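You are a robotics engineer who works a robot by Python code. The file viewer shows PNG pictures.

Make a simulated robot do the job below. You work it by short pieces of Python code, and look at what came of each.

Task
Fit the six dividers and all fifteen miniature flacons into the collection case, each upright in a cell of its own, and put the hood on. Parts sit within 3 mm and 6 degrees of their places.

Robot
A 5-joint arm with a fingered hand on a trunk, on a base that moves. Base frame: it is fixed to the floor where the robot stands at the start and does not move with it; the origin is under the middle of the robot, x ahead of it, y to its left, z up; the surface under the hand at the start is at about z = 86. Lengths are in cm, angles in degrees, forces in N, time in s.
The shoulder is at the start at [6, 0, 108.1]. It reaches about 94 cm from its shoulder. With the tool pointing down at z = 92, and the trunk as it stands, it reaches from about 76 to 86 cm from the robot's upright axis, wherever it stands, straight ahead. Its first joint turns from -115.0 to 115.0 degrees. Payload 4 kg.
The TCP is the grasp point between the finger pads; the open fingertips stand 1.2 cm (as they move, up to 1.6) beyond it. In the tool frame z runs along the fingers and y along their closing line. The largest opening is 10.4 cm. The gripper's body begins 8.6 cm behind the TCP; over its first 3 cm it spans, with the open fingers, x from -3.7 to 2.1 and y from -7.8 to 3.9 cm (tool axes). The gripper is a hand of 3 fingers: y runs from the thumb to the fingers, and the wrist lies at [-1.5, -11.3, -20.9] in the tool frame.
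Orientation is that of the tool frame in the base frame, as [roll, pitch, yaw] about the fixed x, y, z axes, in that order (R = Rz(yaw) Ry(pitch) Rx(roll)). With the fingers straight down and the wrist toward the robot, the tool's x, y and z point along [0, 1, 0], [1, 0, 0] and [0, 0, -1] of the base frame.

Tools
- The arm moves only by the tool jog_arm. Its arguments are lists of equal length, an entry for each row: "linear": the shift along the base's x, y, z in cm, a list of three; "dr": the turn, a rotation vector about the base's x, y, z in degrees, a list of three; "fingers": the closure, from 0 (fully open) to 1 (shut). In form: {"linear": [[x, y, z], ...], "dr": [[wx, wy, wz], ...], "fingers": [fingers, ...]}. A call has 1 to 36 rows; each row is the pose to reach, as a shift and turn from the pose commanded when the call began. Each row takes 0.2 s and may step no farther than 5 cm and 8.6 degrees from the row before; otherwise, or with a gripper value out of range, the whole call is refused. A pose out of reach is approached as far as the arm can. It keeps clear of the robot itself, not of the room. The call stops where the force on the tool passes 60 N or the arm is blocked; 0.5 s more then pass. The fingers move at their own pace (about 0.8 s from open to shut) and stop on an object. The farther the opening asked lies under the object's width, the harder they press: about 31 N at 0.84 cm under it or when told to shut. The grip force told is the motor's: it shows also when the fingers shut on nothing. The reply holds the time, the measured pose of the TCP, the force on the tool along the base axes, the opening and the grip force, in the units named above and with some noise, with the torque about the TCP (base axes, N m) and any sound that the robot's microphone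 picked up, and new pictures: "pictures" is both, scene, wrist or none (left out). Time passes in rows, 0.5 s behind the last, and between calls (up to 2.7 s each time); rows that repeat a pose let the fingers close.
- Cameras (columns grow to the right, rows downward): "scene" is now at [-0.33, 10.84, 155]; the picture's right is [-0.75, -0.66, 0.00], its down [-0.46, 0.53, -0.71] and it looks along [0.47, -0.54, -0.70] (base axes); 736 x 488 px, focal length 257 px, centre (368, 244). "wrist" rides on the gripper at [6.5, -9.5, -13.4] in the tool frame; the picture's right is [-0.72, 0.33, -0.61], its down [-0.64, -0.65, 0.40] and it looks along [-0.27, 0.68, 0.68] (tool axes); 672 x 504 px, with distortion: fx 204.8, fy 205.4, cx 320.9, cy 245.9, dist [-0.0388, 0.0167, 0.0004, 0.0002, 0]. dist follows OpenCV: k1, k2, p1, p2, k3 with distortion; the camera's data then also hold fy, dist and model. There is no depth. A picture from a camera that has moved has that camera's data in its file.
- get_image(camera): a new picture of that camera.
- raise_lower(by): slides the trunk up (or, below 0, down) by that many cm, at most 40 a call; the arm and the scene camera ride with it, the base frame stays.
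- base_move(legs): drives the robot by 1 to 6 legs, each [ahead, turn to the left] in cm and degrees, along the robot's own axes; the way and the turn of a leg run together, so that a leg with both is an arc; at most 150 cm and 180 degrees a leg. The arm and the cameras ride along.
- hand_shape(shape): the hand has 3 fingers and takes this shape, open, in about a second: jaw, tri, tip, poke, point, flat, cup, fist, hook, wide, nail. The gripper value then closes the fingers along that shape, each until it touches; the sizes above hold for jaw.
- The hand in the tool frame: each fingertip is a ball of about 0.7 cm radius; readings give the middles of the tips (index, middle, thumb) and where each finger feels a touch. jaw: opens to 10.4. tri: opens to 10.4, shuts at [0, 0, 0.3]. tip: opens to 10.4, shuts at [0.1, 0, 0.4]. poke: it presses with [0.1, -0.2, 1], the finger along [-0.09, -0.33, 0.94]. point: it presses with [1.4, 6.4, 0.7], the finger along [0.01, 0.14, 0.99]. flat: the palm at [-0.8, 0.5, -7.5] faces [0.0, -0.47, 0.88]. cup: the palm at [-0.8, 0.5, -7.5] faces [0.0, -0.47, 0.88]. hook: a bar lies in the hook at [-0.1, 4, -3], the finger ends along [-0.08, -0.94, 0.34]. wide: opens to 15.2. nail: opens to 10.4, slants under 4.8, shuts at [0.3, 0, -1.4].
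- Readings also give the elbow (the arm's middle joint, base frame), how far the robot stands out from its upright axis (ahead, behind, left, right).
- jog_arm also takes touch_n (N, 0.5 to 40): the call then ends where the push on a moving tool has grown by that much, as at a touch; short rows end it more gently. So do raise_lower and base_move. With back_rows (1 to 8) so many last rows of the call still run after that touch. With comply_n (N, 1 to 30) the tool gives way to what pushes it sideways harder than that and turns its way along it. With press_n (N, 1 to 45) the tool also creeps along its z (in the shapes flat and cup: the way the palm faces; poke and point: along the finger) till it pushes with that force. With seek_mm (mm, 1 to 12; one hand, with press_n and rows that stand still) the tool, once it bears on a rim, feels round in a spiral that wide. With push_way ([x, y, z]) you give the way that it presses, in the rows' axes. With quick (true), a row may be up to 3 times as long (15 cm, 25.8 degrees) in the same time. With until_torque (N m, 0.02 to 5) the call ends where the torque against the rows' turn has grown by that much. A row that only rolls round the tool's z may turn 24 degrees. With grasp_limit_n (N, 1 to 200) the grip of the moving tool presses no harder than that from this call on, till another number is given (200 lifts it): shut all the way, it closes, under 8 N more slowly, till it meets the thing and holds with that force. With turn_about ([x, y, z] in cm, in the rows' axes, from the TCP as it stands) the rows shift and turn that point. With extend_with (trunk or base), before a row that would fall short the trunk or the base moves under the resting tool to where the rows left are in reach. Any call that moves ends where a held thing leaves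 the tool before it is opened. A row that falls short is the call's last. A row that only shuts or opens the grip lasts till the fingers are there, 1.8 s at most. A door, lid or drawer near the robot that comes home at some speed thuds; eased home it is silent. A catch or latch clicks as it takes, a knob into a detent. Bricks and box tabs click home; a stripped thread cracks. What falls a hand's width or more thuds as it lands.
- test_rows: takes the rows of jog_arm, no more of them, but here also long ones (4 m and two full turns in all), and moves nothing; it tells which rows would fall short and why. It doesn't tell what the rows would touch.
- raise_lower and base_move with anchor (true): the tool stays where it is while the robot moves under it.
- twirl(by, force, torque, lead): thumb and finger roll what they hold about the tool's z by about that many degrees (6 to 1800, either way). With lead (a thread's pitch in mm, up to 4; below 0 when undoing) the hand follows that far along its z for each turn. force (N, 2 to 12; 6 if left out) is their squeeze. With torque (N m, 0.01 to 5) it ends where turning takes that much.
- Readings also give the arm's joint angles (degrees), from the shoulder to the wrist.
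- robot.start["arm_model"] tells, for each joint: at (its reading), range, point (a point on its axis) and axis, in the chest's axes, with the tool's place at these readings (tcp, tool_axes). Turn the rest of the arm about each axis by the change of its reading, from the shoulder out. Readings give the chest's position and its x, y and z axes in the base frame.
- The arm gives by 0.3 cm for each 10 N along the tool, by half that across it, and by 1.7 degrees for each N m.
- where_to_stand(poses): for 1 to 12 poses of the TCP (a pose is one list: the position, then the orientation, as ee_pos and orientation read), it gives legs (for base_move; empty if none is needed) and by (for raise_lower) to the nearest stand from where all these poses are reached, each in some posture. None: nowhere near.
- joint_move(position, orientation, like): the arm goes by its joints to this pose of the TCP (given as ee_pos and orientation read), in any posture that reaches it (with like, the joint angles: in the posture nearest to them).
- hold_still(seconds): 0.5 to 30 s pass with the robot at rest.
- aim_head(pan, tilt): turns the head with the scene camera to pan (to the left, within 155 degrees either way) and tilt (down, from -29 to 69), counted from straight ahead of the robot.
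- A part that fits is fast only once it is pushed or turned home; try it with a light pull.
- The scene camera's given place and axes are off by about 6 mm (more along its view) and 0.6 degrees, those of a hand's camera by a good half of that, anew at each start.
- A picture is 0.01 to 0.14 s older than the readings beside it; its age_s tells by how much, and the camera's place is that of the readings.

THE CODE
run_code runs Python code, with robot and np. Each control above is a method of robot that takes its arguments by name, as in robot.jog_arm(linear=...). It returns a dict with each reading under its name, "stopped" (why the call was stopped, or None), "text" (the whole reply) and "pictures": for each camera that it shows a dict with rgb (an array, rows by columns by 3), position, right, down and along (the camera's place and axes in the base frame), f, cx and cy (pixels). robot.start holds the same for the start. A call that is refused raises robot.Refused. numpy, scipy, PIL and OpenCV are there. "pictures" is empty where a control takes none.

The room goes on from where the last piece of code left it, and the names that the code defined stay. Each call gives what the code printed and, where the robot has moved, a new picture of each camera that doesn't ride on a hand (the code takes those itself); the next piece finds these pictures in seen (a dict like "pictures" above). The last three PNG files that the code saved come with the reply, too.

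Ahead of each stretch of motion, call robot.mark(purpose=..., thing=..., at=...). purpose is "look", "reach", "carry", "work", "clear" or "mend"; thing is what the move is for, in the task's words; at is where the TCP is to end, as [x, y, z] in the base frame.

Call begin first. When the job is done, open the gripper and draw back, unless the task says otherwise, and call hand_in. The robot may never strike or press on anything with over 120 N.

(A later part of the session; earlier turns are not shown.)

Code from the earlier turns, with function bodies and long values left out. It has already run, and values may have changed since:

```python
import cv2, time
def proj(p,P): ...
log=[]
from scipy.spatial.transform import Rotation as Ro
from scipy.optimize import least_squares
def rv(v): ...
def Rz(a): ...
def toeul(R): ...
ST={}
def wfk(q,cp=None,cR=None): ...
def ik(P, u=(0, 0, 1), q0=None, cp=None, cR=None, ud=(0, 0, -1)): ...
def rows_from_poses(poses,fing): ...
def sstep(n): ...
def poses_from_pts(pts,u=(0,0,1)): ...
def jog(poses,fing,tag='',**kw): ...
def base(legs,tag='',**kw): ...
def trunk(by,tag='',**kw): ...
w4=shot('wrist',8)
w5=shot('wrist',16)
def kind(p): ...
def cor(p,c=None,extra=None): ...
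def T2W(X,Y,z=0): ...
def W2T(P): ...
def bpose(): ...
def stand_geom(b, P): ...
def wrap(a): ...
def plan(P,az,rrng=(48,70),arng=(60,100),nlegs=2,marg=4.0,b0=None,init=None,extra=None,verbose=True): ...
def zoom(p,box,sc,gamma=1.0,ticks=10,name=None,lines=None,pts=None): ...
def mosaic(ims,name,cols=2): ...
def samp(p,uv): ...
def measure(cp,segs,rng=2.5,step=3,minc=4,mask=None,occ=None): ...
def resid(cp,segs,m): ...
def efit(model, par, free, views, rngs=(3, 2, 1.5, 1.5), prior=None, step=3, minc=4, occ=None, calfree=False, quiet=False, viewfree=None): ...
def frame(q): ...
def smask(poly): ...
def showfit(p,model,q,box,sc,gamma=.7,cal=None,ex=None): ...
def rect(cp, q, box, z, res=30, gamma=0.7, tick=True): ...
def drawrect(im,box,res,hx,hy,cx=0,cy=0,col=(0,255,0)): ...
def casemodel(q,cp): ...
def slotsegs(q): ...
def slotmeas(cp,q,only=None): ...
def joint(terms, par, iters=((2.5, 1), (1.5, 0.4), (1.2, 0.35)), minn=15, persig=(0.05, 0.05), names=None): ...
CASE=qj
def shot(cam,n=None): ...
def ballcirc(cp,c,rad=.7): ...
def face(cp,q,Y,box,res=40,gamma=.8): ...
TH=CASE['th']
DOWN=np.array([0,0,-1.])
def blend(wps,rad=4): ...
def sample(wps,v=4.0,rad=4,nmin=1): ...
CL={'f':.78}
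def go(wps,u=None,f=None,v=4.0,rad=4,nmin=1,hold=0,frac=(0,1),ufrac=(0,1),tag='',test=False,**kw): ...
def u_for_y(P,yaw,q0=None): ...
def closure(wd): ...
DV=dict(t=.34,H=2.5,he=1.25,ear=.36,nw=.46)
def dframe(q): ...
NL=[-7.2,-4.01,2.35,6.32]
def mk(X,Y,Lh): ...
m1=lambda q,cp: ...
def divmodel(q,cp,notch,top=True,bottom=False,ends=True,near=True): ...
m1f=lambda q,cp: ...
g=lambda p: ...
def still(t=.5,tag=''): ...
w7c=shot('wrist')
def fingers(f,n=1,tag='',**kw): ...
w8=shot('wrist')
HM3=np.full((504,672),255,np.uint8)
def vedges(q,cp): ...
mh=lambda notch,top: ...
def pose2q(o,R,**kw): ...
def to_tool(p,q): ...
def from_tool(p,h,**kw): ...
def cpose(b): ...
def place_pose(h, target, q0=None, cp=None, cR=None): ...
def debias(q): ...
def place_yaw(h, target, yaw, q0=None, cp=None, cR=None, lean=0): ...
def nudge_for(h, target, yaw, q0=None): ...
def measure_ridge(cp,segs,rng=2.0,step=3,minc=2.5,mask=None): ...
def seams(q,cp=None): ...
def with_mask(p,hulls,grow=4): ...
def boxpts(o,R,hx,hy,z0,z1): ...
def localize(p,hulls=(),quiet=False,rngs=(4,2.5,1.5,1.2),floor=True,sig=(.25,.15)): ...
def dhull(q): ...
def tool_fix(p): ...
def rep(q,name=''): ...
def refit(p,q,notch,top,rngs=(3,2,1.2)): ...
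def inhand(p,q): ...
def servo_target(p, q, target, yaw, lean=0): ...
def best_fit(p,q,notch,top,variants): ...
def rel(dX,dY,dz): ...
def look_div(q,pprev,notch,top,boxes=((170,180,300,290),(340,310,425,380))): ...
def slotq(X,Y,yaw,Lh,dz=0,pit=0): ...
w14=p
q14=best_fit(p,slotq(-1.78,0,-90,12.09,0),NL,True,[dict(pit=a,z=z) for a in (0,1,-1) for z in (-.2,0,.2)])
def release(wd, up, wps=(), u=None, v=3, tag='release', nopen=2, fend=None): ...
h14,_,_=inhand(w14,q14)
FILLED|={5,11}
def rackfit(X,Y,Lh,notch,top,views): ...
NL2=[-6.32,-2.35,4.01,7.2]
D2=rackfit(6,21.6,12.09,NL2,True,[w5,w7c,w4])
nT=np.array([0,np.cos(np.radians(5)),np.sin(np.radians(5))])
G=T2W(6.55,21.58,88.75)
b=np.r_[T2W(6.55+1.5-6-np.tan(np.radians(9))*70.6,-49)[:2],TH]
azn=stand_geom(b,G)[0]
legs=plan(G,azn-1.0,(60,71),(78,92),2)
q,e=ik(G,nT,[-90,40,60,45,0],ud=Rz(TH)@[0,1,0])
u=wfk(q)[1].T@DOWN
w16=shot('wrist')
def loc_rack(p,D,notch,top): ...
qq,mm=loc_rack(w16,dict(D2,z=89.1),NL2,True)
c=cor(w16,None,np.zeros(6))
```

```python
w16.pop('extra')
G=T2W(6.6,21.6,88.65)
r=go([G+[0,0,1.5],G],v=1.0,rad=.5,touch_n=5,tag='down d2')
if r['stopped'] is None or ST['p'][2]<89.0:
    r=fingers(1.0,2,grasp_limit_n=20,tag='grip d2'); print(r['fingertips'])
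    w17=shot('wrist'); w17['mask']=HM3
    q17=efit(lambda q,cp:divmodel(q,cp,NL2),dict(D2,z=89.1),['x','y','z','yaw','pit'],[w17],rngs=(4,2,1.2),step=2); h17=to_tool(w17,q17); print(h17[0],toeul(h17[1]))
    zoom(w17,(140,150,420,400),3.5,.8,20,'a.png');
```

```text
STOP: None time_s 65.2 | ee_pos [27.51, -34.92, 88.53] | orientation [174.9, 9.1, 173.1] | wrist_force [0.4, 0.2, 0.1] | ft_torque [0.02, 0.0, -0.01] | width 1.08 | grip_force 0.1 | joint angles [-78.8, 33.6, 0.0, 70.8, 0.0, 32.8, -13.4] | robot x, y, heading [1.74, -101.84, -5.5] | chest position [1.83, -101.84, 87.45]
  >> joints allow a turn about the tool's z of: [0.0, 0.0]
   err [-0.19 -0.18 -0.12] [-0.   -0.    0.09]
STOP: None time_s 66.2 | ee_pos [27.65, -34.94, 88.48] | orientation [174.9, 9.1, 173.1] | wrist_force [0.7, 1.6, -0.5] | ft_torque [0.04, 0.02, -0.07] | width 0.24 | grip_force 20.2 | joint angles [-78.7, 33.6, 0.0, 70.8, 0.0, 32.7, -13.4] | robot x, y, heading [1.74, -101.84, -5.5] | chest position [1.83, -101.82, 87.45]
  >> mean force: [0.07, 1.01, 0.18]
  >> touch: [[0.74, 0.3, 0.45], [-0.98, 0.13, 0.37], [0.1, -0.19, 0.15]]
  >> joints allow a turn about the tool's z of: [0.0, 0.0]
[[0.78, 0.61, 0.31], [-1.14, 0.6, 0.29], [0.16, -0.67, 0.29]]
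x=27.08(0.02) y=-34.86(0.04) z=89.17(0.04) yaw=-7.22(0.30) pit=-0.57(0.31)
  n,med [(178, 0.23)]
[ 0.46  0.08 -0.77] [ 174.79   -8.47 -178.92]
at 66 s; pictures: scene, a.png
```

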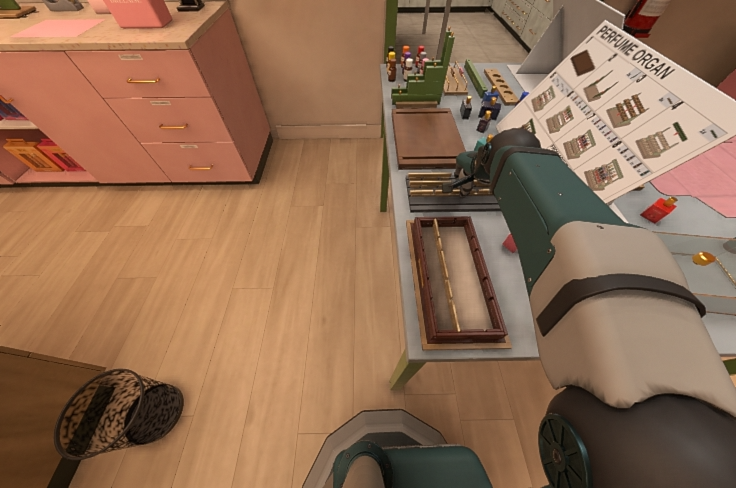

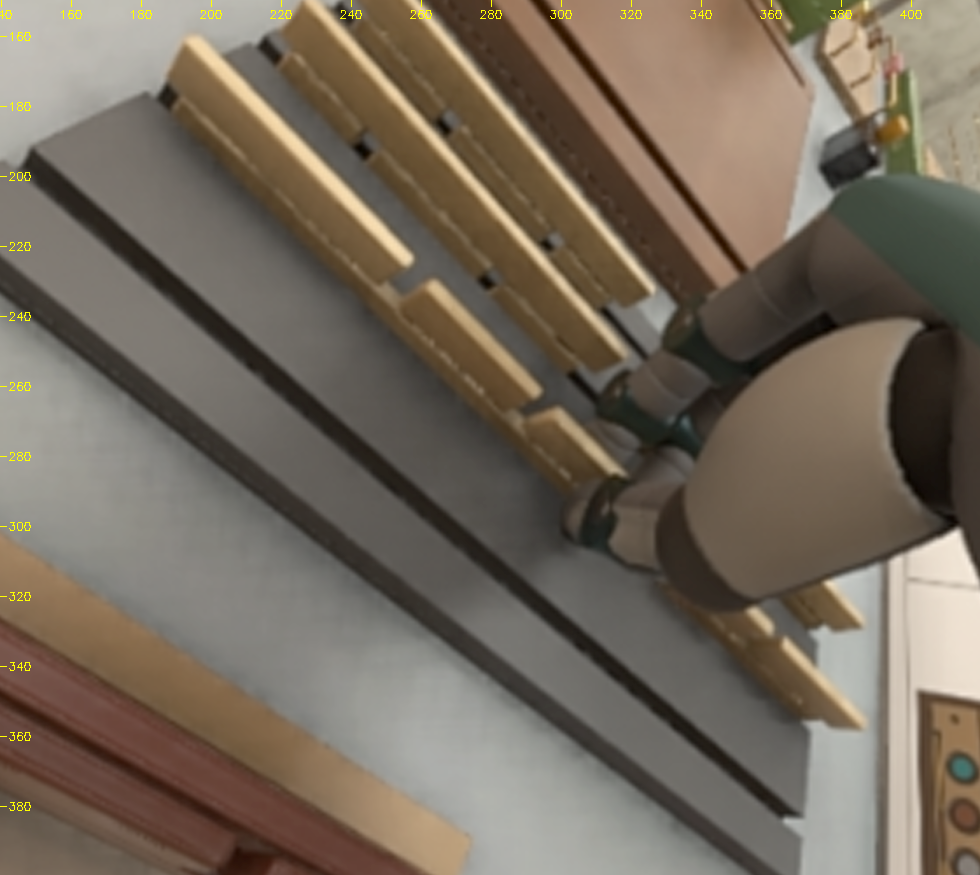

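```python
robot.mark(purpose='carry',thing='second long divider',at=T2W(CASE['x1'],0,90).tolist())
r=trunk(22,'lift d2')
w18=shot('wrist'); w18['mask']=HM3
q18=best_fit(w18,from_tool(w18,h17,Lh=12.09,H=2.5,ear=.44),NL2,True,[dict(pit=a,yaw=b,lean=l) for a in (0,1.5,-1.5) for b in (0,1.5,-1.5) for l in (0,5)]); rep(q18); h18=to_tool(w18,q18); print(h18[0],toeul(h18[1]))
c=cor(w18); zoom(c,(160,140,420,400),3.5,.8,20,'a.png',lines=mh(NL2,True)(q18,c))
def jpath(q1,vmax=4.0,amax=7.8,bump=None,nmin=8):
    q0=ST['q']
    for n in range(nmin,37):
        t=sstep(n); Q=q0+t[:,None]*(q1-q0)
        if bump is not None: Q=Q+np.sin(np.pi*t)[:,None]*np.array(bump)
        po=[wfk(q) for q in Q]; pp=[(ST['p'],ST['R'])]+po
        dl=max(np.linalg.norm(a[0]-b[0]) for a,b in zip(pp,pp[1:])); da=max(np.degrees(Ro.from_matrix(a[1]@b[1].T).magnitude()) for a,b in zip(pp,pp[1:]))
        if dl<=vmax and da<=amax: break
    print('rows',n,'step',round(dl,2),round(da,2)); return po,Q
def flipq(h,P,sign):
    u=h[1]@DOWN; q,e=ik(np.array(P,float),u,[ST['q'][0],40,70,95,sign*165]); print('flip q',q,e); return q
qf=flipq(h18,T2W(-1,-2,104),1)
po,Q=jpath(qf)
for k in range(0,len(po),4):
    p_,R_=po[k]; E=boxpts(p_+R_@h18[0],R_@h18[1],12.1,.2,-2.5,0); print(W2T(p_),'low end',W2T(E[E[:,2].argmin()]),'cam',W2T(p_+R_@[6.5,-9.5,-13.4]))
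print(robot.test_rows(**rows_from_poses(po,1.0))['text'])
```

```text
STOP: None time_s 69.5 | ee_pos [27.65, -34.93, 110.57] | orientation [175.0, 9.1, 173.1] | wrist_force [-0.7, -0.1, 0.3] | ft_torque [0.02, 0.02, -0.02] | width 0.16 | grip_force 19.9 | joint angles [-78.7, 33.5, 0.0, 70.6, 0.0, 33.0, -13.4] | robot x, y, heading [1.74, -101.84, -5.5] | chest position [1.68, -101.86, 109.25]
  >> touch: [[0.57, 0.22, 0.32], [-1.14, 0.05, 0.13], [0.07, -0.21, 0.22]]
 centre [  6.06  21.31 111.25] yaw 1.61 pit 0.52 lean -1.09 ears [ -5.83  20.95 110.11] [ 17.94  21.62 109.89] feet [ -5.6   20.93 108.85] [ 17.69  21.58 108.64]
[ 0.39 -0.04 -0.75] [174.11  -9.73 179.13]
flip q [-84.26  41.35  68.75 113.85 166.11] 5.944219366652183e-07
rows 33 step 1.3 7.58
[  6.39  21.36 110.58] low end [ 17.94  21.65 108.56] cam [ -2.03  10.82 121.98]
[  4.95  19.95 109.09] low end [ 16.    18.35 105.49] cam [ -3.1   11.54 122.38]
[  2.1   16.9  106.59] low end [ 10.51  10.86 101.08] cam [ -4.21  13.77 122.8 ]
[ -0.25  13.75 104.73] low end [ 3.5   3.81 99.76] cam [ -3.55  16.34 121.89]
[ -1.62  10.58 103.38] low end [ -3.27  -0.73 100.77] cam [ -1.4   17.73 119.54]
[ -2.07   7.05 102.52] low end [ 3.08 18.36 99.64] cam [  1.49  16.99 116.69]
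[ -1.78   2.95 102.48] low end [ 8.04 10.04 98.5 ] cam [  4.3   14.1  114.76]
[ -1.22  -0.74 103.43] low end [ 10.9    2.13 100.72] cam [  5.99  10.79 114.7 ]
[ -1.  -2. 104.] low end [ 11.52  -0.47 102.17] cam [  6.37   9.64 115.06]
every row is in reach
fingertips at the last pose, as now bent (base frame): [[17.8, -58.0, 103.6], [16.1, -57.9, 104.0], [17.3, -56.6, 103.8]]
at 70 s; pictures: scene, a.png
```

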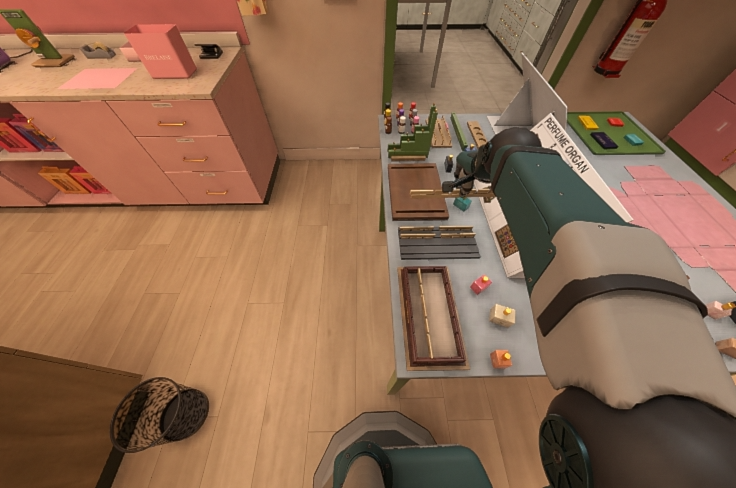

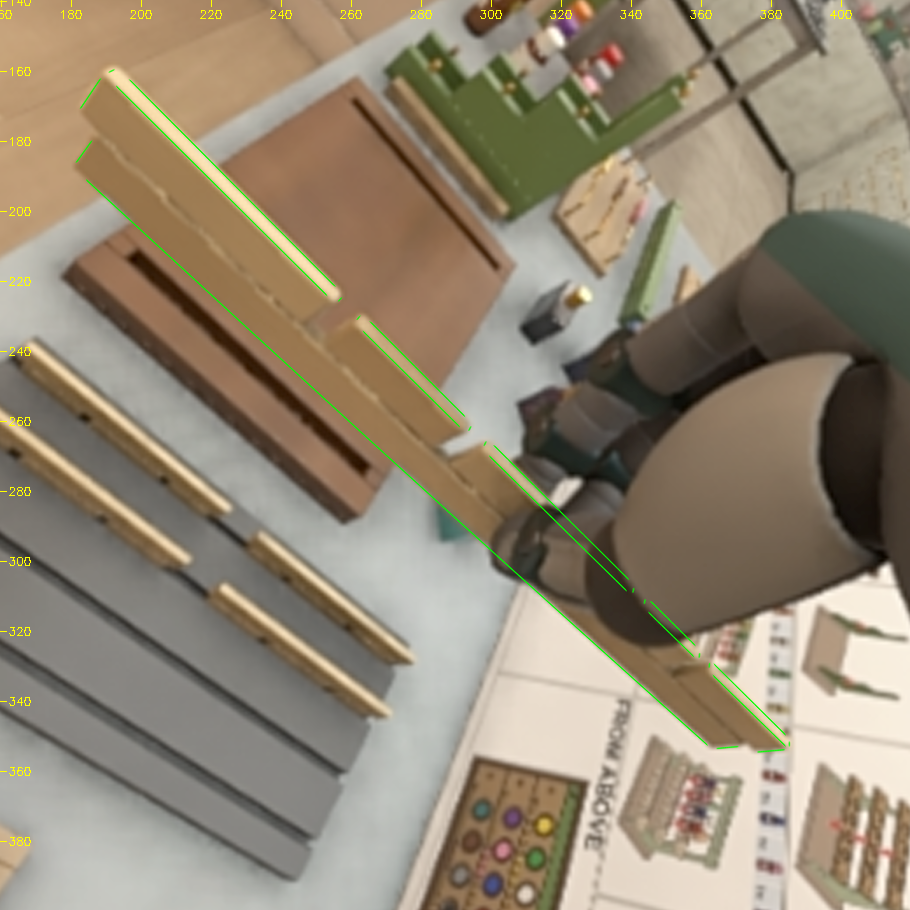

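```python
qf=flipq(h18,T2W(-1,-2,102),1); po,Q=jpath(qf,amax=8.2)
r=jog(po+[po[-1]],1.0,'flip d2'); print(qf-ST['q'])
w19=shot('wrist'); w19['mask']=HM3
q19=best_fit(w19,from_tool(w19,h18,Lh=12.09,H=2.5,ear=.44),NL2,True,[dict(pit=a,yaw=b) for a in (0,1.5,-1.5) for b in (0,1.5,-1.5)]); rep(q19); h19=to_tool(w19,q19); print(h19[0],toeul(h19[1]))
c=cor(w19); zoom(c,(100,100,420,420),3,.8,20,'a.png',lines=mh(NL2,True)(q19,c))
tg=T2W(CASE['x1'],0,CASE['zt'])
bb=np.r_[T2W(-50,11)[:2],TH-90]
P,R,q,yw,e=place_pose(h19,tg,ST['q'],*cpose(bb)); azn=stand_geom(bb,P)[0]+wrap(TH+90-yw); print(W2T(P),q,yw,azn,e)
legs=plan(P,azn,(48,53),(78,98),2)
```

```text
flip q [-84.26  42.41  70.24 111.31 166.11] 5.942122661726866e-07
rows 31 step 1.4 8.07
STOP: None time_s 76.0 | ee_pos [17.4, -57.3, 102.05] | orientation [173.9, 9.7, -0.9] | wrist_force [0.0, 0.1, -0.1] | ft_torque [-0.03, 0.01, 0.02] | width 0.12 | grip_force 19.8 | joint angles [-84.5, 42.3, 0.0, 70.2, 0.0, 111.4, 165.9] | robot x, y, heading [1.74, -101.84, -5.5] | chest position [1.68, -101.87, 109.25]
  >> touch: [[0.58, 0.22, 0.31], [-1.08, 0.09, 0.24], [-0.02, -0.22, 0.32]]
  >> joints allow a turn about the tool's z of: [0.0, 0.0]
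[ 0.24  0.11  0.04 -0.09  0.21]
 centre [ -0.43  -1.69 102.73] yaw -174.66 pit -1.14 lean 1.66 ears [ 11.38  -0.62 101.25] [-12.29  -2.83 101.72] feet [ 11.12  -0.68 100.  ] [-12.07  -2.85 100.47]
[ 0.43 -0.19 -0.79] [ 175.39   -8.45 -178.51]
[ 2.27  0.52 88.88] [-85.84  63.28  52.94 105.93 167.21] 87.76080440332096 -17.93413552334126 3.4334657806340896e-10
legs [[-58.9, -89.9], [-26.7, -0.4]] cost 3.12 end [-29.35 -34.32 -95.92] az,r,arm [-17.93  53.    77.99] {'legR': 3.8, 'legL': 58.0, 'legRR': 99.0, 'basket': 14.3, 'foot': 34.3, 'cab': 82.3, 'tier': 28.6, 'table': 9.1}
at 76 s; pictures: scene, a.png
```

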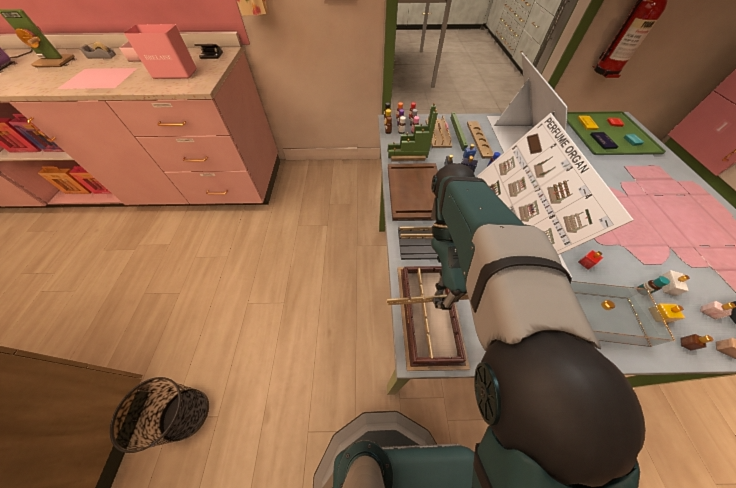

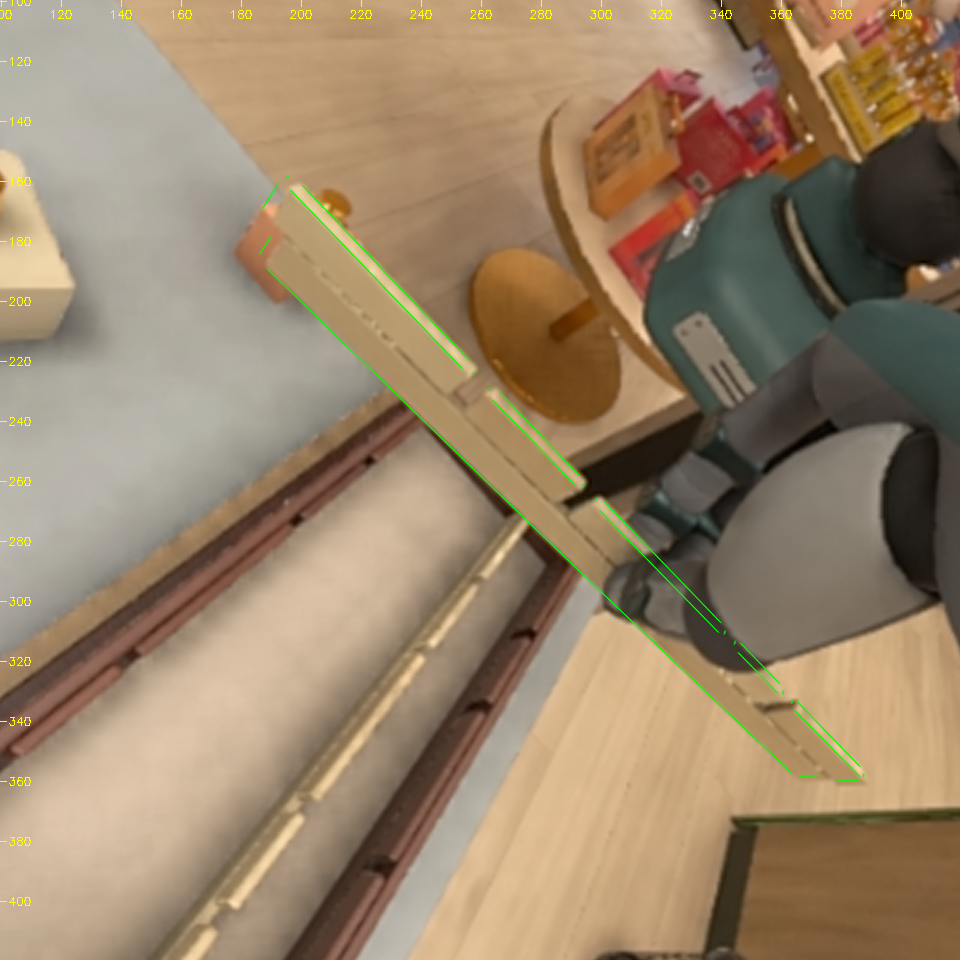

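```python
def nedges(q,cp,notch,top):
    o,R=dframe(q); F=lambda a,b,c:o+R@np.array([a,b,c]); L=(cp['position']-o)@R
    t=DV['t']; sb=np.sign(L[1]); nw=DV['nw']-.06; S=[]
    z0,z1=(-.25,-.9) if top else (-1.55,-2.3)
    for n in notch:
        if abs(L[0]-n)<abs(L[1])*.9:
            for sg in (-1,1):
                e=n+sg*nw/2
                if (L[0]-e)*sg>-.15*abs(L[1]): S.append((F(e,sb*(t/2-.02),z0),F(e,sb*(t/2-.02),z1)))
    return S
mh=lambda notch,top:(lambda q,cp:divmodel(q,cp,notch,top,bottom=True)+vedges(q,cp)+nedges(q,cp,notch,top))
def best_fit(p,q,notch,top,variants=None,verbose=False):
    cp=cor(p); res=[]
    if variants is None:
        q=refit(p,q,notch,top)
        o,R=dframe(q); nrm=np.cross(R[:,0],o-cp['position']); nrm/=np.linalg.norm(nrm); los=np.cross(nrm,R[:,0]); starts=[]
        for a in (0,-1.5,1.5,-3,3):
            for dz in (0,-.3,.3):
                for dx in (0,-.15,.15):
                    starts.append(dict(q,**pose2q(o+dz*los+dx*R[:,0],rv(nrm*a)@R)))
    else: starts=[dict(q,**{k:q[k]+v for k,v in dv.items()}) for dv in variants]
    for q0 in starts:
        q1=refit(p,q0,notch,top,rngs=(2,1.2) if variants is None else (3,2,1.2)); L=efit.last; m=L['ms'][0]; e=L['res'][0]
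        S=mh(notch,top)(q1,cp); R=dframe(q1)[1]; along=np.array([abs((s[1]-s[0])@R[:,0])>.3 for s in S])[m['i']]
        sc=np.sum(np.exp(-.5*(e/.35)**2)*np.where(along,.3,1)*np.minimum(1,m['c']/15))
        res.append((sc,q1))
    res.sort(key=lambda t:-t[0])
    if verbose: print([(round(s,1),round(q_['yaw'],2),round(q_['pit'],2),round(q_['z'],2)) for s,q_ in res[::5]])
    return res[0][1]
t0=time.time(); q19=best_fit(w19,q19,NL2,True,verbose=True); print(time.time()-t0); rep(q19); h19=to_tool(w19,q19); print(h19[0],toeul(h19[1]))
c=cor(w19); Ls=mh(NL2,True)(q19,c)
mosaic([zoom(c,b,700/(b[2]-b[0]),.9,20,lines=Ls) for b in ((175,150,315,285),(330,305,400,370))],'a.png')
P,R,q,yw,e=place_pose(h19,tg,ST['q'],*cpose(bb)); azn=stand_geom(bb,P)[0]+wrap(TH+90-yw); print(W2T(P),q,yw,azn,e)
```

```text
Traceback (most recent call last):
  File "code40", line 6, in refit
    return efit(mh(notch,top),q,['x','y','z','yaw','pit','lean'],[p],rngs=rngs,step=1.5,prior=dict(lean=20),quiet=True)
  File "code21", line 69, in efit
    so=least_squares(f,x0,max_nfev=12); par,cal,ex=unp(so.x)
  File "code21", line 61, in f
    out.append(resid(cp,model(q,cps[j]),m))
               ~~~~~^^^^^^^^^^^^^^^^^^^^^^
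  File "code21", line 42, in resid
    P=A[m['i']]+m['t']*(Bb[m['i']]-A[m['i']])
      ~^^^^^^^^
IndexError: index 47 is out of bounds for axis 0 with size 47
at 76 s; pictures: none, as the robot has not moved
```

```python
def camlocal(q,cp):
    o,R=dframe(q.get('_ref',q)); return (cp['position']-o)@R
def nedges(q,cp,notch,top):
    o,R=dframe(q); F=lambda a,b,c:o+R@np.array([a,b,c]); L=camlocal(q,cp)
    t=DV['t']; sb=np.sign(L[1]); nw=DV['nw']-.06; S=[]
    z0,z1=(-.25,-.9) if top else (-1.55,-2.3)
    for n in notch:
        if abs(L[0]-n)<abs(L[1])*.9:
            for sg in (-1,1):
                e=n+sg*nw/2
                if (L[0]-e)*sg>-.15*abs(L[1]): S.append((F(e,sb*(t/2-.02),z0),F(e,sb*(t/2-.02),z1)))
    return S
def refit(p,q,notch,top,rngs=(3,2,1.2)):
    q=dict(q); q.pop('_ref',None); q['_ref']=dict(q)
    q1=efit(mh(notch,top),q,['x','y','z','yaw','pit','lean'],[p],rngs=rngs,step=1.5,prior=dict(lean=20),quiet=True)
    refit.S=mh(notch,top)(q1,cor(p)); q1.pop('_ref'); return q1
def best_fit(p,q,notch,top,variants=None,verbose=False):
    cp=cor(p); res=[]
    if variants is None:
        q=refit(p,q,notch,top)
        o,R=dframe(q); nrm=np.cross(R[:,0],o-cp['position']); nrm/=np.linalg.norm(nrm); los=np.cross(nrm,R[:,0]); starts=[]
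        for a in (0,-1.5,1.5,-3,3):
            for dz in (0,-.3,.3):
                for dx in (0,-.15,.15):
                    starts.append(dict(q,**pose2q(o+dz*los+dx*R[:,0],rv(nrm*a)@R)))
    else: starts=[dict(q,**{k:q[k]+v for k,v in dv.items()}) for dv in variants]
    for q0 in starts:
        q1=refit(p,q0,notch,top,rngs=(2,1.2) if variants is None else (3,2,1.2)); L=efit.last; m=L['ms'][0]; e=L['res'][0]
        S=refit.S; R=dframe(q1)[1]; along=np.array([abs((s[1]-s[0])@R[:,0])>.3 for s in S])[m['i']]
        sc=np.sum(np.exp(-.5*(e/.35)**2)*np.where(along,.3,1)*np.minimum(1,m['c']/15))
        res.append((sc,q1))
    res.sort(key=lambda t:-t[0])
    if verbose: print([(round(float(s),1),round(float(q_['yaw']),2),round(float(q_['pit']),2),round(float(q_['z']),2)) for s,q_ in res[::5]])
    return res[0][1]
t0=time.time(); q19=best_fit(w19,q19,NL2,True,verbose=True); print(time.time()-t0); rep(q19); h19=to_tool(w19,q19); print(h19[0],toeul(h19[1]))
c=cor(w19); Ls=mh(NL2,True)(q19,c)
mosaic([zoom(c,b,700/(b[2]-b[0]),.9,20,lines=Ls) for b in ((175,150,315,285),(330,305,400,370))],'a.png')
P,R,q,yw,e=place_pose(h19,tg,ST['q'],*cpose(bb)); azn=stand_geom(bb,P)[0]+wrap(TH+90-yw); print(W2T(P),q,yw,azn,e)
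```

```text
[(99.0, 177.97, -1.74, 102.83), (97.8, 178.01, -1.69, 102.83), (96.8, 177.48, -2.26, 102.67), (96.3, 177.5, -2.24, 102.67), (91.2, -181.75, -1.44, 102.86), (86.6, 177.5, -2.24, 102.95), (83.4, 177.64, -2.1, 103.03), (81.4, -180.63, -0.23, 102.59), (76.0, -180.69, -0.29, 102.59)]
10.375017404556274
 centre [ -0.41  -1.6  102.83] yaw -175.22 pit -1.74 lean 1.95 ears [ 11.39  -0.66 101.22] [-12.29  -2.64 101.94] feet [11.12 -0.72 99.97] [-12.09  -2.66 100.68]
[ 0.44 -0.27 -0.9 ] [ 175.61   -7.79 -178.01]
[ 2.2   0.53 88.78] [-85.91  62.83  53.87 105.09 168.07] 86.65174876163314 -16.8212221984759 5.270527063927791e-10
at 76 s; pictures: a.png
```

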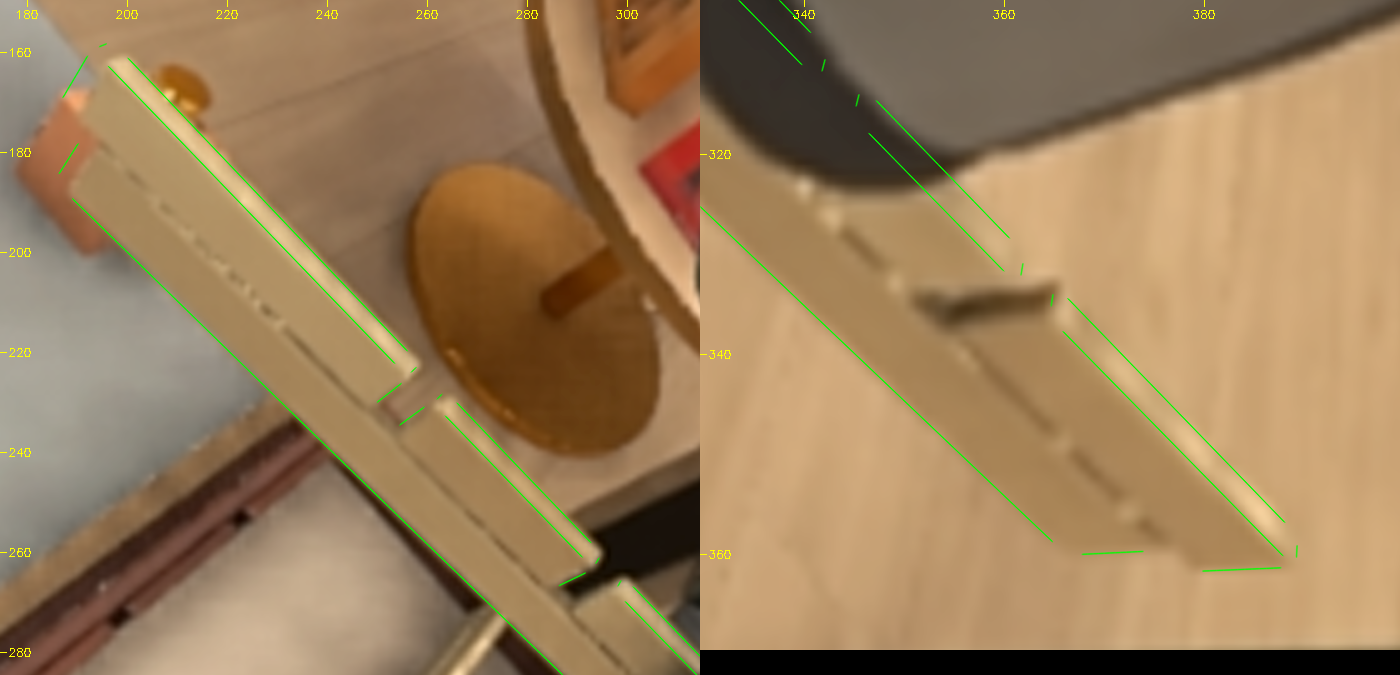

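```python
def point_init(p,q,pts):
    cp=cor(p); keys=['x','y','z','yaw','pit']
    def f(x):
        o,R=dframe(dict(q,**dict(zip(keys,x)))); return (proj(cp,[o+R@[a,0,0] for a,u,v in pts])-[[u,v] for a,u,v in pts]).ravel()
    so=least_squares(f,[q[k] for k in keys]); print('pt res',so.fun); return dict(q,**dict(zip(keys,so.x)))
qi=point_init(w19,q19,[(-12.09,197.7,161.0),(-6.32,260.5,226.5),(-2.35,296.5,263),(7.2,364,333.5),(12.09,388.3,359.3)]); rep(qi)
q19=refit(w19,qi,NL2,True,rngs=(2,1.2,1)); rep(q19); h19=to_tool(w19,q19); print(h19[0],toeul(h19[1]))
c=cor(w19); Ls=mh(NL2,True)(q19,c)
mosaic([zoom(c,b,700/(b[2]-b[0]),.9,20,lines=Ls) for b in ((175,150,315,285),(330,305,400,370))],'a.png')
P,R,q,yw,e=place_pose(h19,tg,ST['q'],*cpose(bb)); azn=stand_geom(bb,P)[0]+wrap(TH+90-yw); print(W2T(P),q,yw,azn,e)
```

```text
pt res [ 0.08 -0.29  0.16  0.04 -0.12  0.75 -0.97 -0.81  0.85  0.3 ]
 centre [ -0.49  -1.77 102.67] yaw -175.76 pit -2.18 lean 1.95 ears [ 11.32  -0.94 100.97] [-12.38  -2.7  101.87] feet [11.03 -1.   99.73] [-12.19  -2.72 100.61]
 centre [ -0.5   -1.77 102.67] yaw -175.68 pit -2.22 lean 1.19 ears [ 11.3   -0.9  100.96] [-12.39  -2.7  101.88] feet [11.02 -0.95 99.72] [-12.2   -2.71 100.62]
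[ 0.37 -0.13 -0.71] [ 174.77   -7.26 -177.61]
[ 2.36  0.44 88.94] [-85.89  63.86  51.87 106.77 168.94] 85.54908816830499 -15.793232529745566 1.075945464427432e-10
at 76 s; pictures: a.png
```

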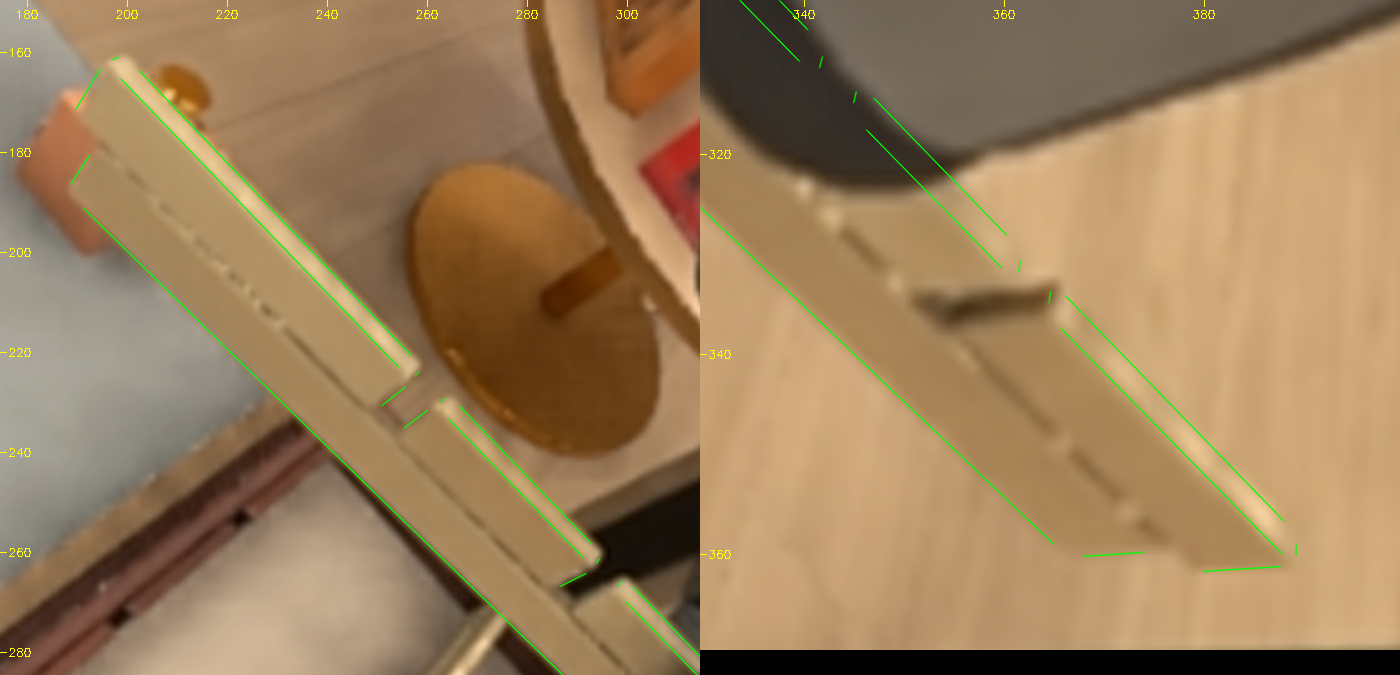

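```python
legs=plan(P,-16.3,(48,52),(78,98),2)
r=base(legs,'to front d2'); print(bpose(),stand_geom(bpose(),P))
P,R,q,o,e=place_yaw(h19,tg+[0,0,3.4],TH+90,ST['q']); print(W2T(P),q,{k:round(float(v),2) for k,v in o.items()},e)
w20=shot('wrist'); w20['mask']=HM3
q20=best_fit(w20,from_tool(w20,h19,Lh=12.09,H=2.5,ear=.44),NL2,True,verbose=True); h20=to_tool(w20,q20); print(h20[0],toeul(h20[1]))
P,R,q,o,e=place_yaw(h20,tg+[0,0,3.4],TH+90,ST['q']); print(W2T(P),q,{k:round(float(v),2) for k,v in o.items()},e)
c=cor(w20); Ls=mh(NL2,True)(q20,c)
mosaic([zoom(c,b,700/(b[2]-b[0]),.9,20,lines=Ls) for b in ((175,150,315,285),(330,305,400,370))],'a.png')
```

```text
legs [[-56.4, -88.9], [-26.8, -0.1]] cost 3.1 end [-28.85 -36.13 -94.66] az,r,arm [-16.3   52.01  78.36] {'legR': 3.8, 'legL': 59.1, 'legRR': 98.7, 'basket': 15.4, 'foot': 34.2, 'cab': 84.3, 'tier': 28.5, 'table': 9.0}
STOP: None time_s 82.1 | ee_pos [16.79, -51.62, 102.1] | orientation [173.9, 9.5, -90.2] | wrist_force [0.2, -0.3, 0.2] | ft_torque [0.01, 0.05, 0.01] | width 0.12 | grip_force 20.0 | joint angles [-84.4, 42.4, 0.0, 70.2, 0.0, 111.4, 166.2] | robot x, y, heading [-27.56, -36.74, -94.8] | chest position [-27.94, -36.77, 109.31]
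  >> touch: [[0.92, -0.03, 0.31], [-1.11, 0.36, 0.31], [0.02, -0.31, 0.3]]
  >> cut short: leg 1
[-27.94 -36.77 -94.72] (np.float64(-15.893275118390294), np.float64(50.96755040611353), np.float64(78.82183261355596))
[ 2.37  0.45 92.34] [-81.43  57.41  58.61 106.46 168.92] {'x': 21.14, 'y': -55.71, 'z': 92.98, 'yaw': 83.19, 'pit': -0.01, 'lean': 0.0} 0.00047256522048989217
[(17.3, 91.71, -0.14, 103.52), (16.7, 91.17, -0.64, 103.42), (15.5, 92.83, 1.15, 103.06), (15.1, 91.87, 0.1, 102.64), (14.9, 88.99, -2.79, 102.92), (14.6, 90.53, -1.21, 103.19), (14.3, 89.89, -1.92, 102.56), (14.1, 92.81, 1.08, 102.99), (13.4, 91.28, -0.51, 102.75)]
[ 0.69 -0.72 -1.64] [176.86  -9.51 179.08]
[ 1.77  0.84 91.46] [-81.58  55.08  63.88 101.53 172.  ] {'x': 21.14, 'y': -55.71, 'z': 92.98, 'yaw': 84.41, 'pit': 4.26, 'lean': 0.0} 0.7418662801827756
at 82 s; pictures: scene, a.png
```

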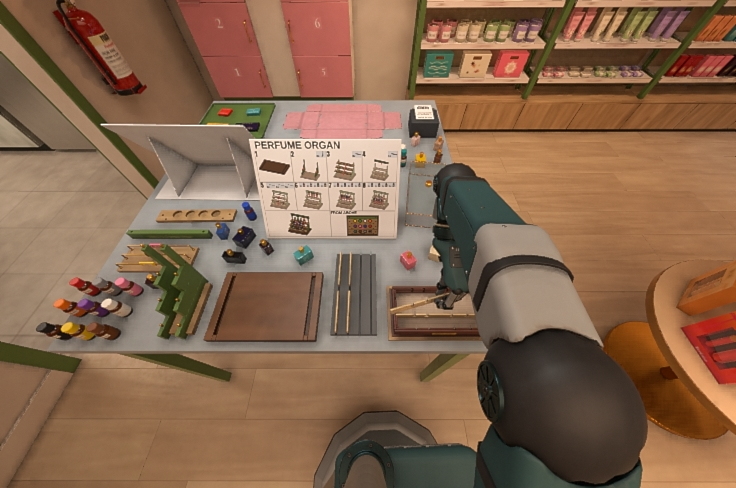

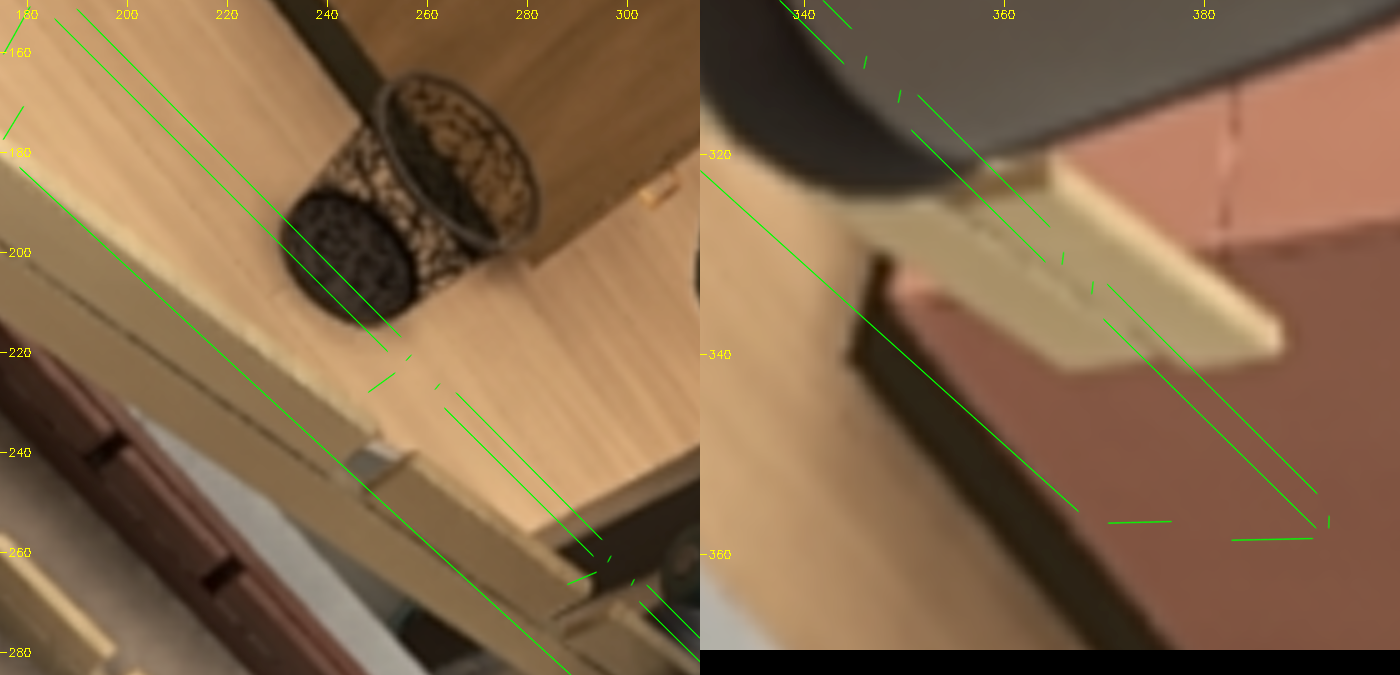

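```python
for tag,x in log:
    if 'fingertips' in x and x['grip_force']>5: print('%-12s'%tag,x['time_s'],x['grip_force'],x['fingertips'],x.get('touch'))
zoom(w20,(120,130,420,400),4,.9,20,'a.png');
```

```text
grip d1      36.8 15.3 [[0.53, 0.62, 0.29], [-1.0, 0.67, 0.45], [0.02, -0.77, 0.18]] [[0.67, 0.18, 0.29], [-1.11, 0.17, 0.3], [-0.04, -0.24, 0.19]]
lift d1      39.8 14.9 [[0.53, 0.62, 0.29], [-1.11, 0.66, 0.46], [0.02, -0.77, 0.18]] [[0.61, 0.15, 0.27], [-1.02, 0.08, 0.32], [-0.04, -0.35, 0.16]]
to front d1  44.9 15.3 [[0.66, 0.62, 0.31], [-1.15, 0.56, 0.24], [0.02, -0.77, 0.18]] [[0.69, 0.18, 0.29], [-1.09, 0.1, 0.27], [-0.03, -0.18, 0.29]]
nudge        46.3 15.5 [[0.66, 0.62, 0.31], [-1.1, 0.54, 0.3], [0.02, -0.77, 0.18]] [[0.66, 0.22, 0.29], [-1.11, 0.09, 0.32], [-0.05, -0.2, 0.2]]
above slots  48.0 14.6 [[0.68, 0.49, 0.28], [-1.13, 0.45, 0.3], [0.02, -0.77, 0.18]] [[0.72, 0.17, 0.28], [-1.13, 0.15, 0.38], [0.04, -0.28, 0.16]]
feet in      49.4 14.5 [[0.63, 0.61, 0.28], [-1.13, 0.45, 0.3], [0.02, -0.77, 0.18]] [[0.7, 0.11, 0.32], [-1.11, 0.15, 0.31], [0.07, -0.31, 0.15]]
ears in      51.2 15.2 [[0.66, 0.55, 0.31], [-1.13, 0.45, 0.3], [0.02, -0.77, 0.18]] [[0.71, 0.13, 0.29], [-1.13, 0.05, 0.27], [-0.01, -0.34, 0.17]]
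home d1      52.5 14.7 [[0.43, 0.65, 0.39], [-1.01, 0.47, 0.3], [0.02, -0.77, 0.18]] [[0.46, 0.18, 0.41], [-0.94, 0.15, 0.33], [-0.04, -0.31, 0.27]]
grip d2      66.2 20.2 [[0.78, 0.61, 0.31], [-1.14, 0.6, 0.29], [0.16, -0.67, 0.29]] [[0.74, 0.3, 0.45], [-0.98, 0.13, 0.37], [0.1, -0.19, 0.15]]
lift d2      69.5 19.9 [[0.58, 0.56, 0.38], [-1.14, 0.6, 0.29], [0.16, -0.67, 0.29]] [[0.57, 0.22, 0.32], [-1.14, 0.05, 0.13], [0.07, -0.21, 0.22]]
flip d2      76.0 19.8 [[0.52, 0.58, 0.37], [-1.14, 0.6, 0.29], [-0.06, -0.68, 0.17]] [[0.58, 0.22, 0.31], [-1.08, 0.09, 0.24], [-0.02, -0.22, 0.32]]
to front d2  82.1 20.0 [[0.89, 0.36, 0.33], [-0.95, 0.66, 0.39], [-0.06, -0.68, 0.17]] [[0.92, -0.03, 0.31], [-1.11, 0.36, 0.31], [0.02, -0.31, 0.3]]
at 82 s; pictures: a.png
```

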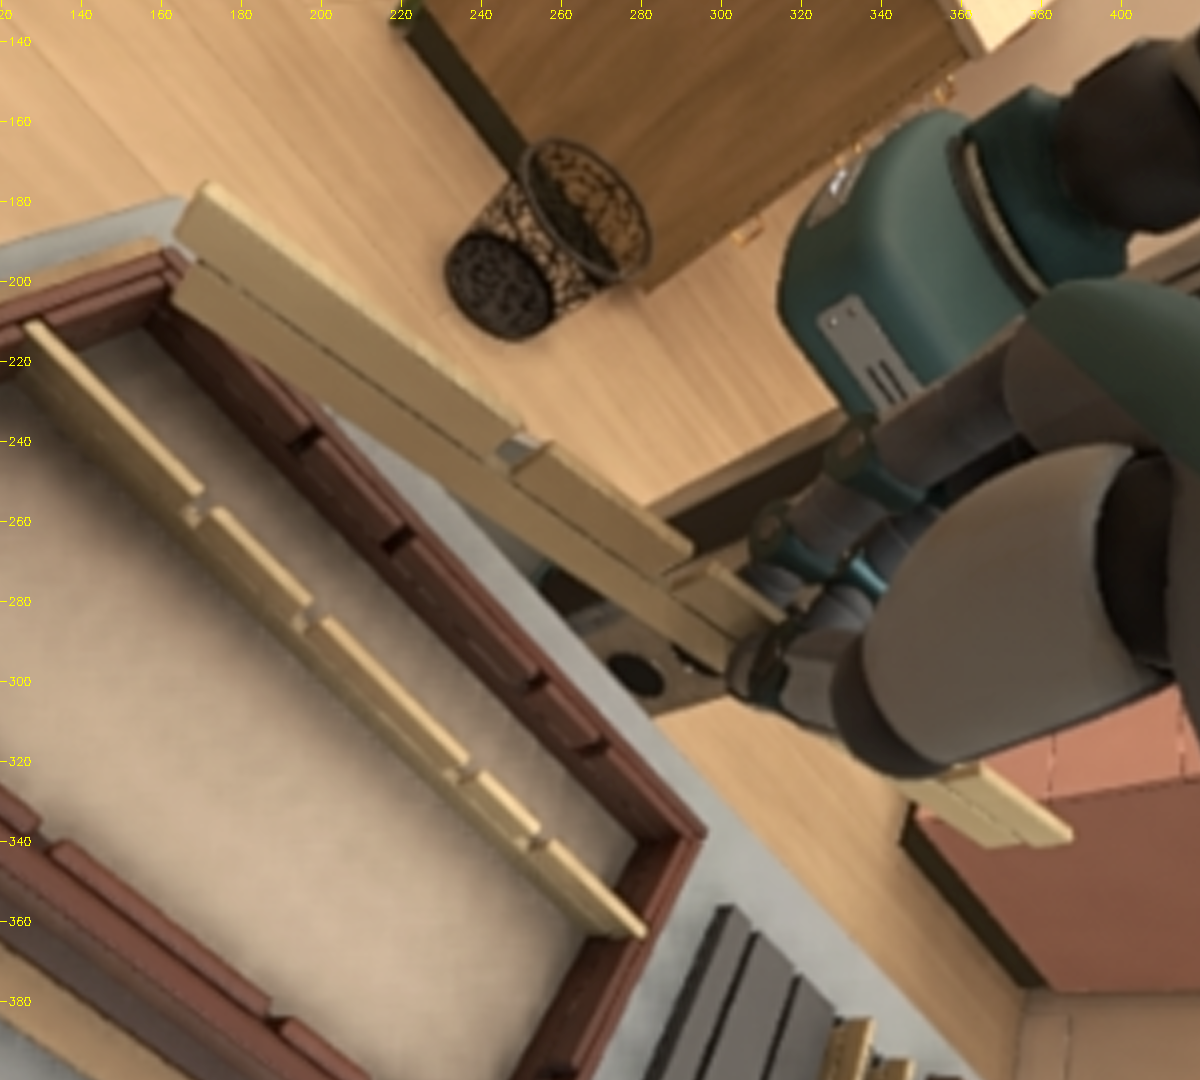

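```python
qi=point_init(w20,from_tool(w20,h19,Lh=12.09,H=2.5,ear=.44),[(-12.09,171.5,175.5),(-6.32,252.5,238.5),(-2.35,295.5,268),(7.2,364,319.5),(12.09,387.5,338)])
q20=refit(w20,qi,NL2,True,rngs=(3,2,1.2,1)); rep(q20); h20=to_tool(w20,q20); print(h20[0],toeul(h20[1]))
r=still(1.0); print(r['fingertips'])
w21=shot('wrist'); w21['mask']=HM3
q21=refit(w21,from_tool(w21,h20,Lh=12.09,H=2.5,ear=.44),NL2,True); h21=to_tool(w21,q21); print(h21[0],toeul(h21[1]))
c=cor(w21); Ls=mh(NL2,True)(q21,c)
mosaic([zoom(c,b,700/(b[2]-b[0]),.9,20,lines=Ls) for b in ((155,165,315,290),(330,295,400,350))],'a.png')
```

```text
pt res [-0.26  0.22  0.98 -0.84 -0.68  0.63 -0.46  0.22  0.43 -0.24]
 centre [ -1.93   3.04 102.52] yaw 105.96 pit -1.60 lean -2.82 ears [  1.38  -8.34 100.94] [ -5.15  14.51 101.6 ] feet [ 1.37 -8.06 99.7 ] [ -5.04  14.33 100.35]
[ 0.46 -0.18 -0.52] [172.64  -8.73 171.44]
STOP: None time_s 83.1 | ee_pos [16.79, -51.62, 102.1] | orientation [173.9, 9.5, -90.2] | wrist_force [-0.3, -0.2, 0.7] | ft_torque [-0.01, -0.01, -0.03] | width 0.13 | grip_force 19.7 | joint angles [-84.4, 42.4, 0.0, 70.2, 0.0, 111.4, 166.2] | robot x, y, heading [-27.56, -36.74, -94.8] | chest position [-27.94, -36.76, 109.31]
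  >> mean force: [-0.16, 0.01, 0.01]
  >> touch: [[0.69, 0.1, 0.25], [-1.05, 0.08, 0.34], [0.09, -0.33, 0.15]]
[[0.73, 0.52, 0.45], [-0.99, 0.55, 0.32], [0.09, -0.75, 0.14]]
[ 0.58 -0.11 -0.51] [173.87  -9.99 171.97]
at 83 s; pictures: scene, a.png
```

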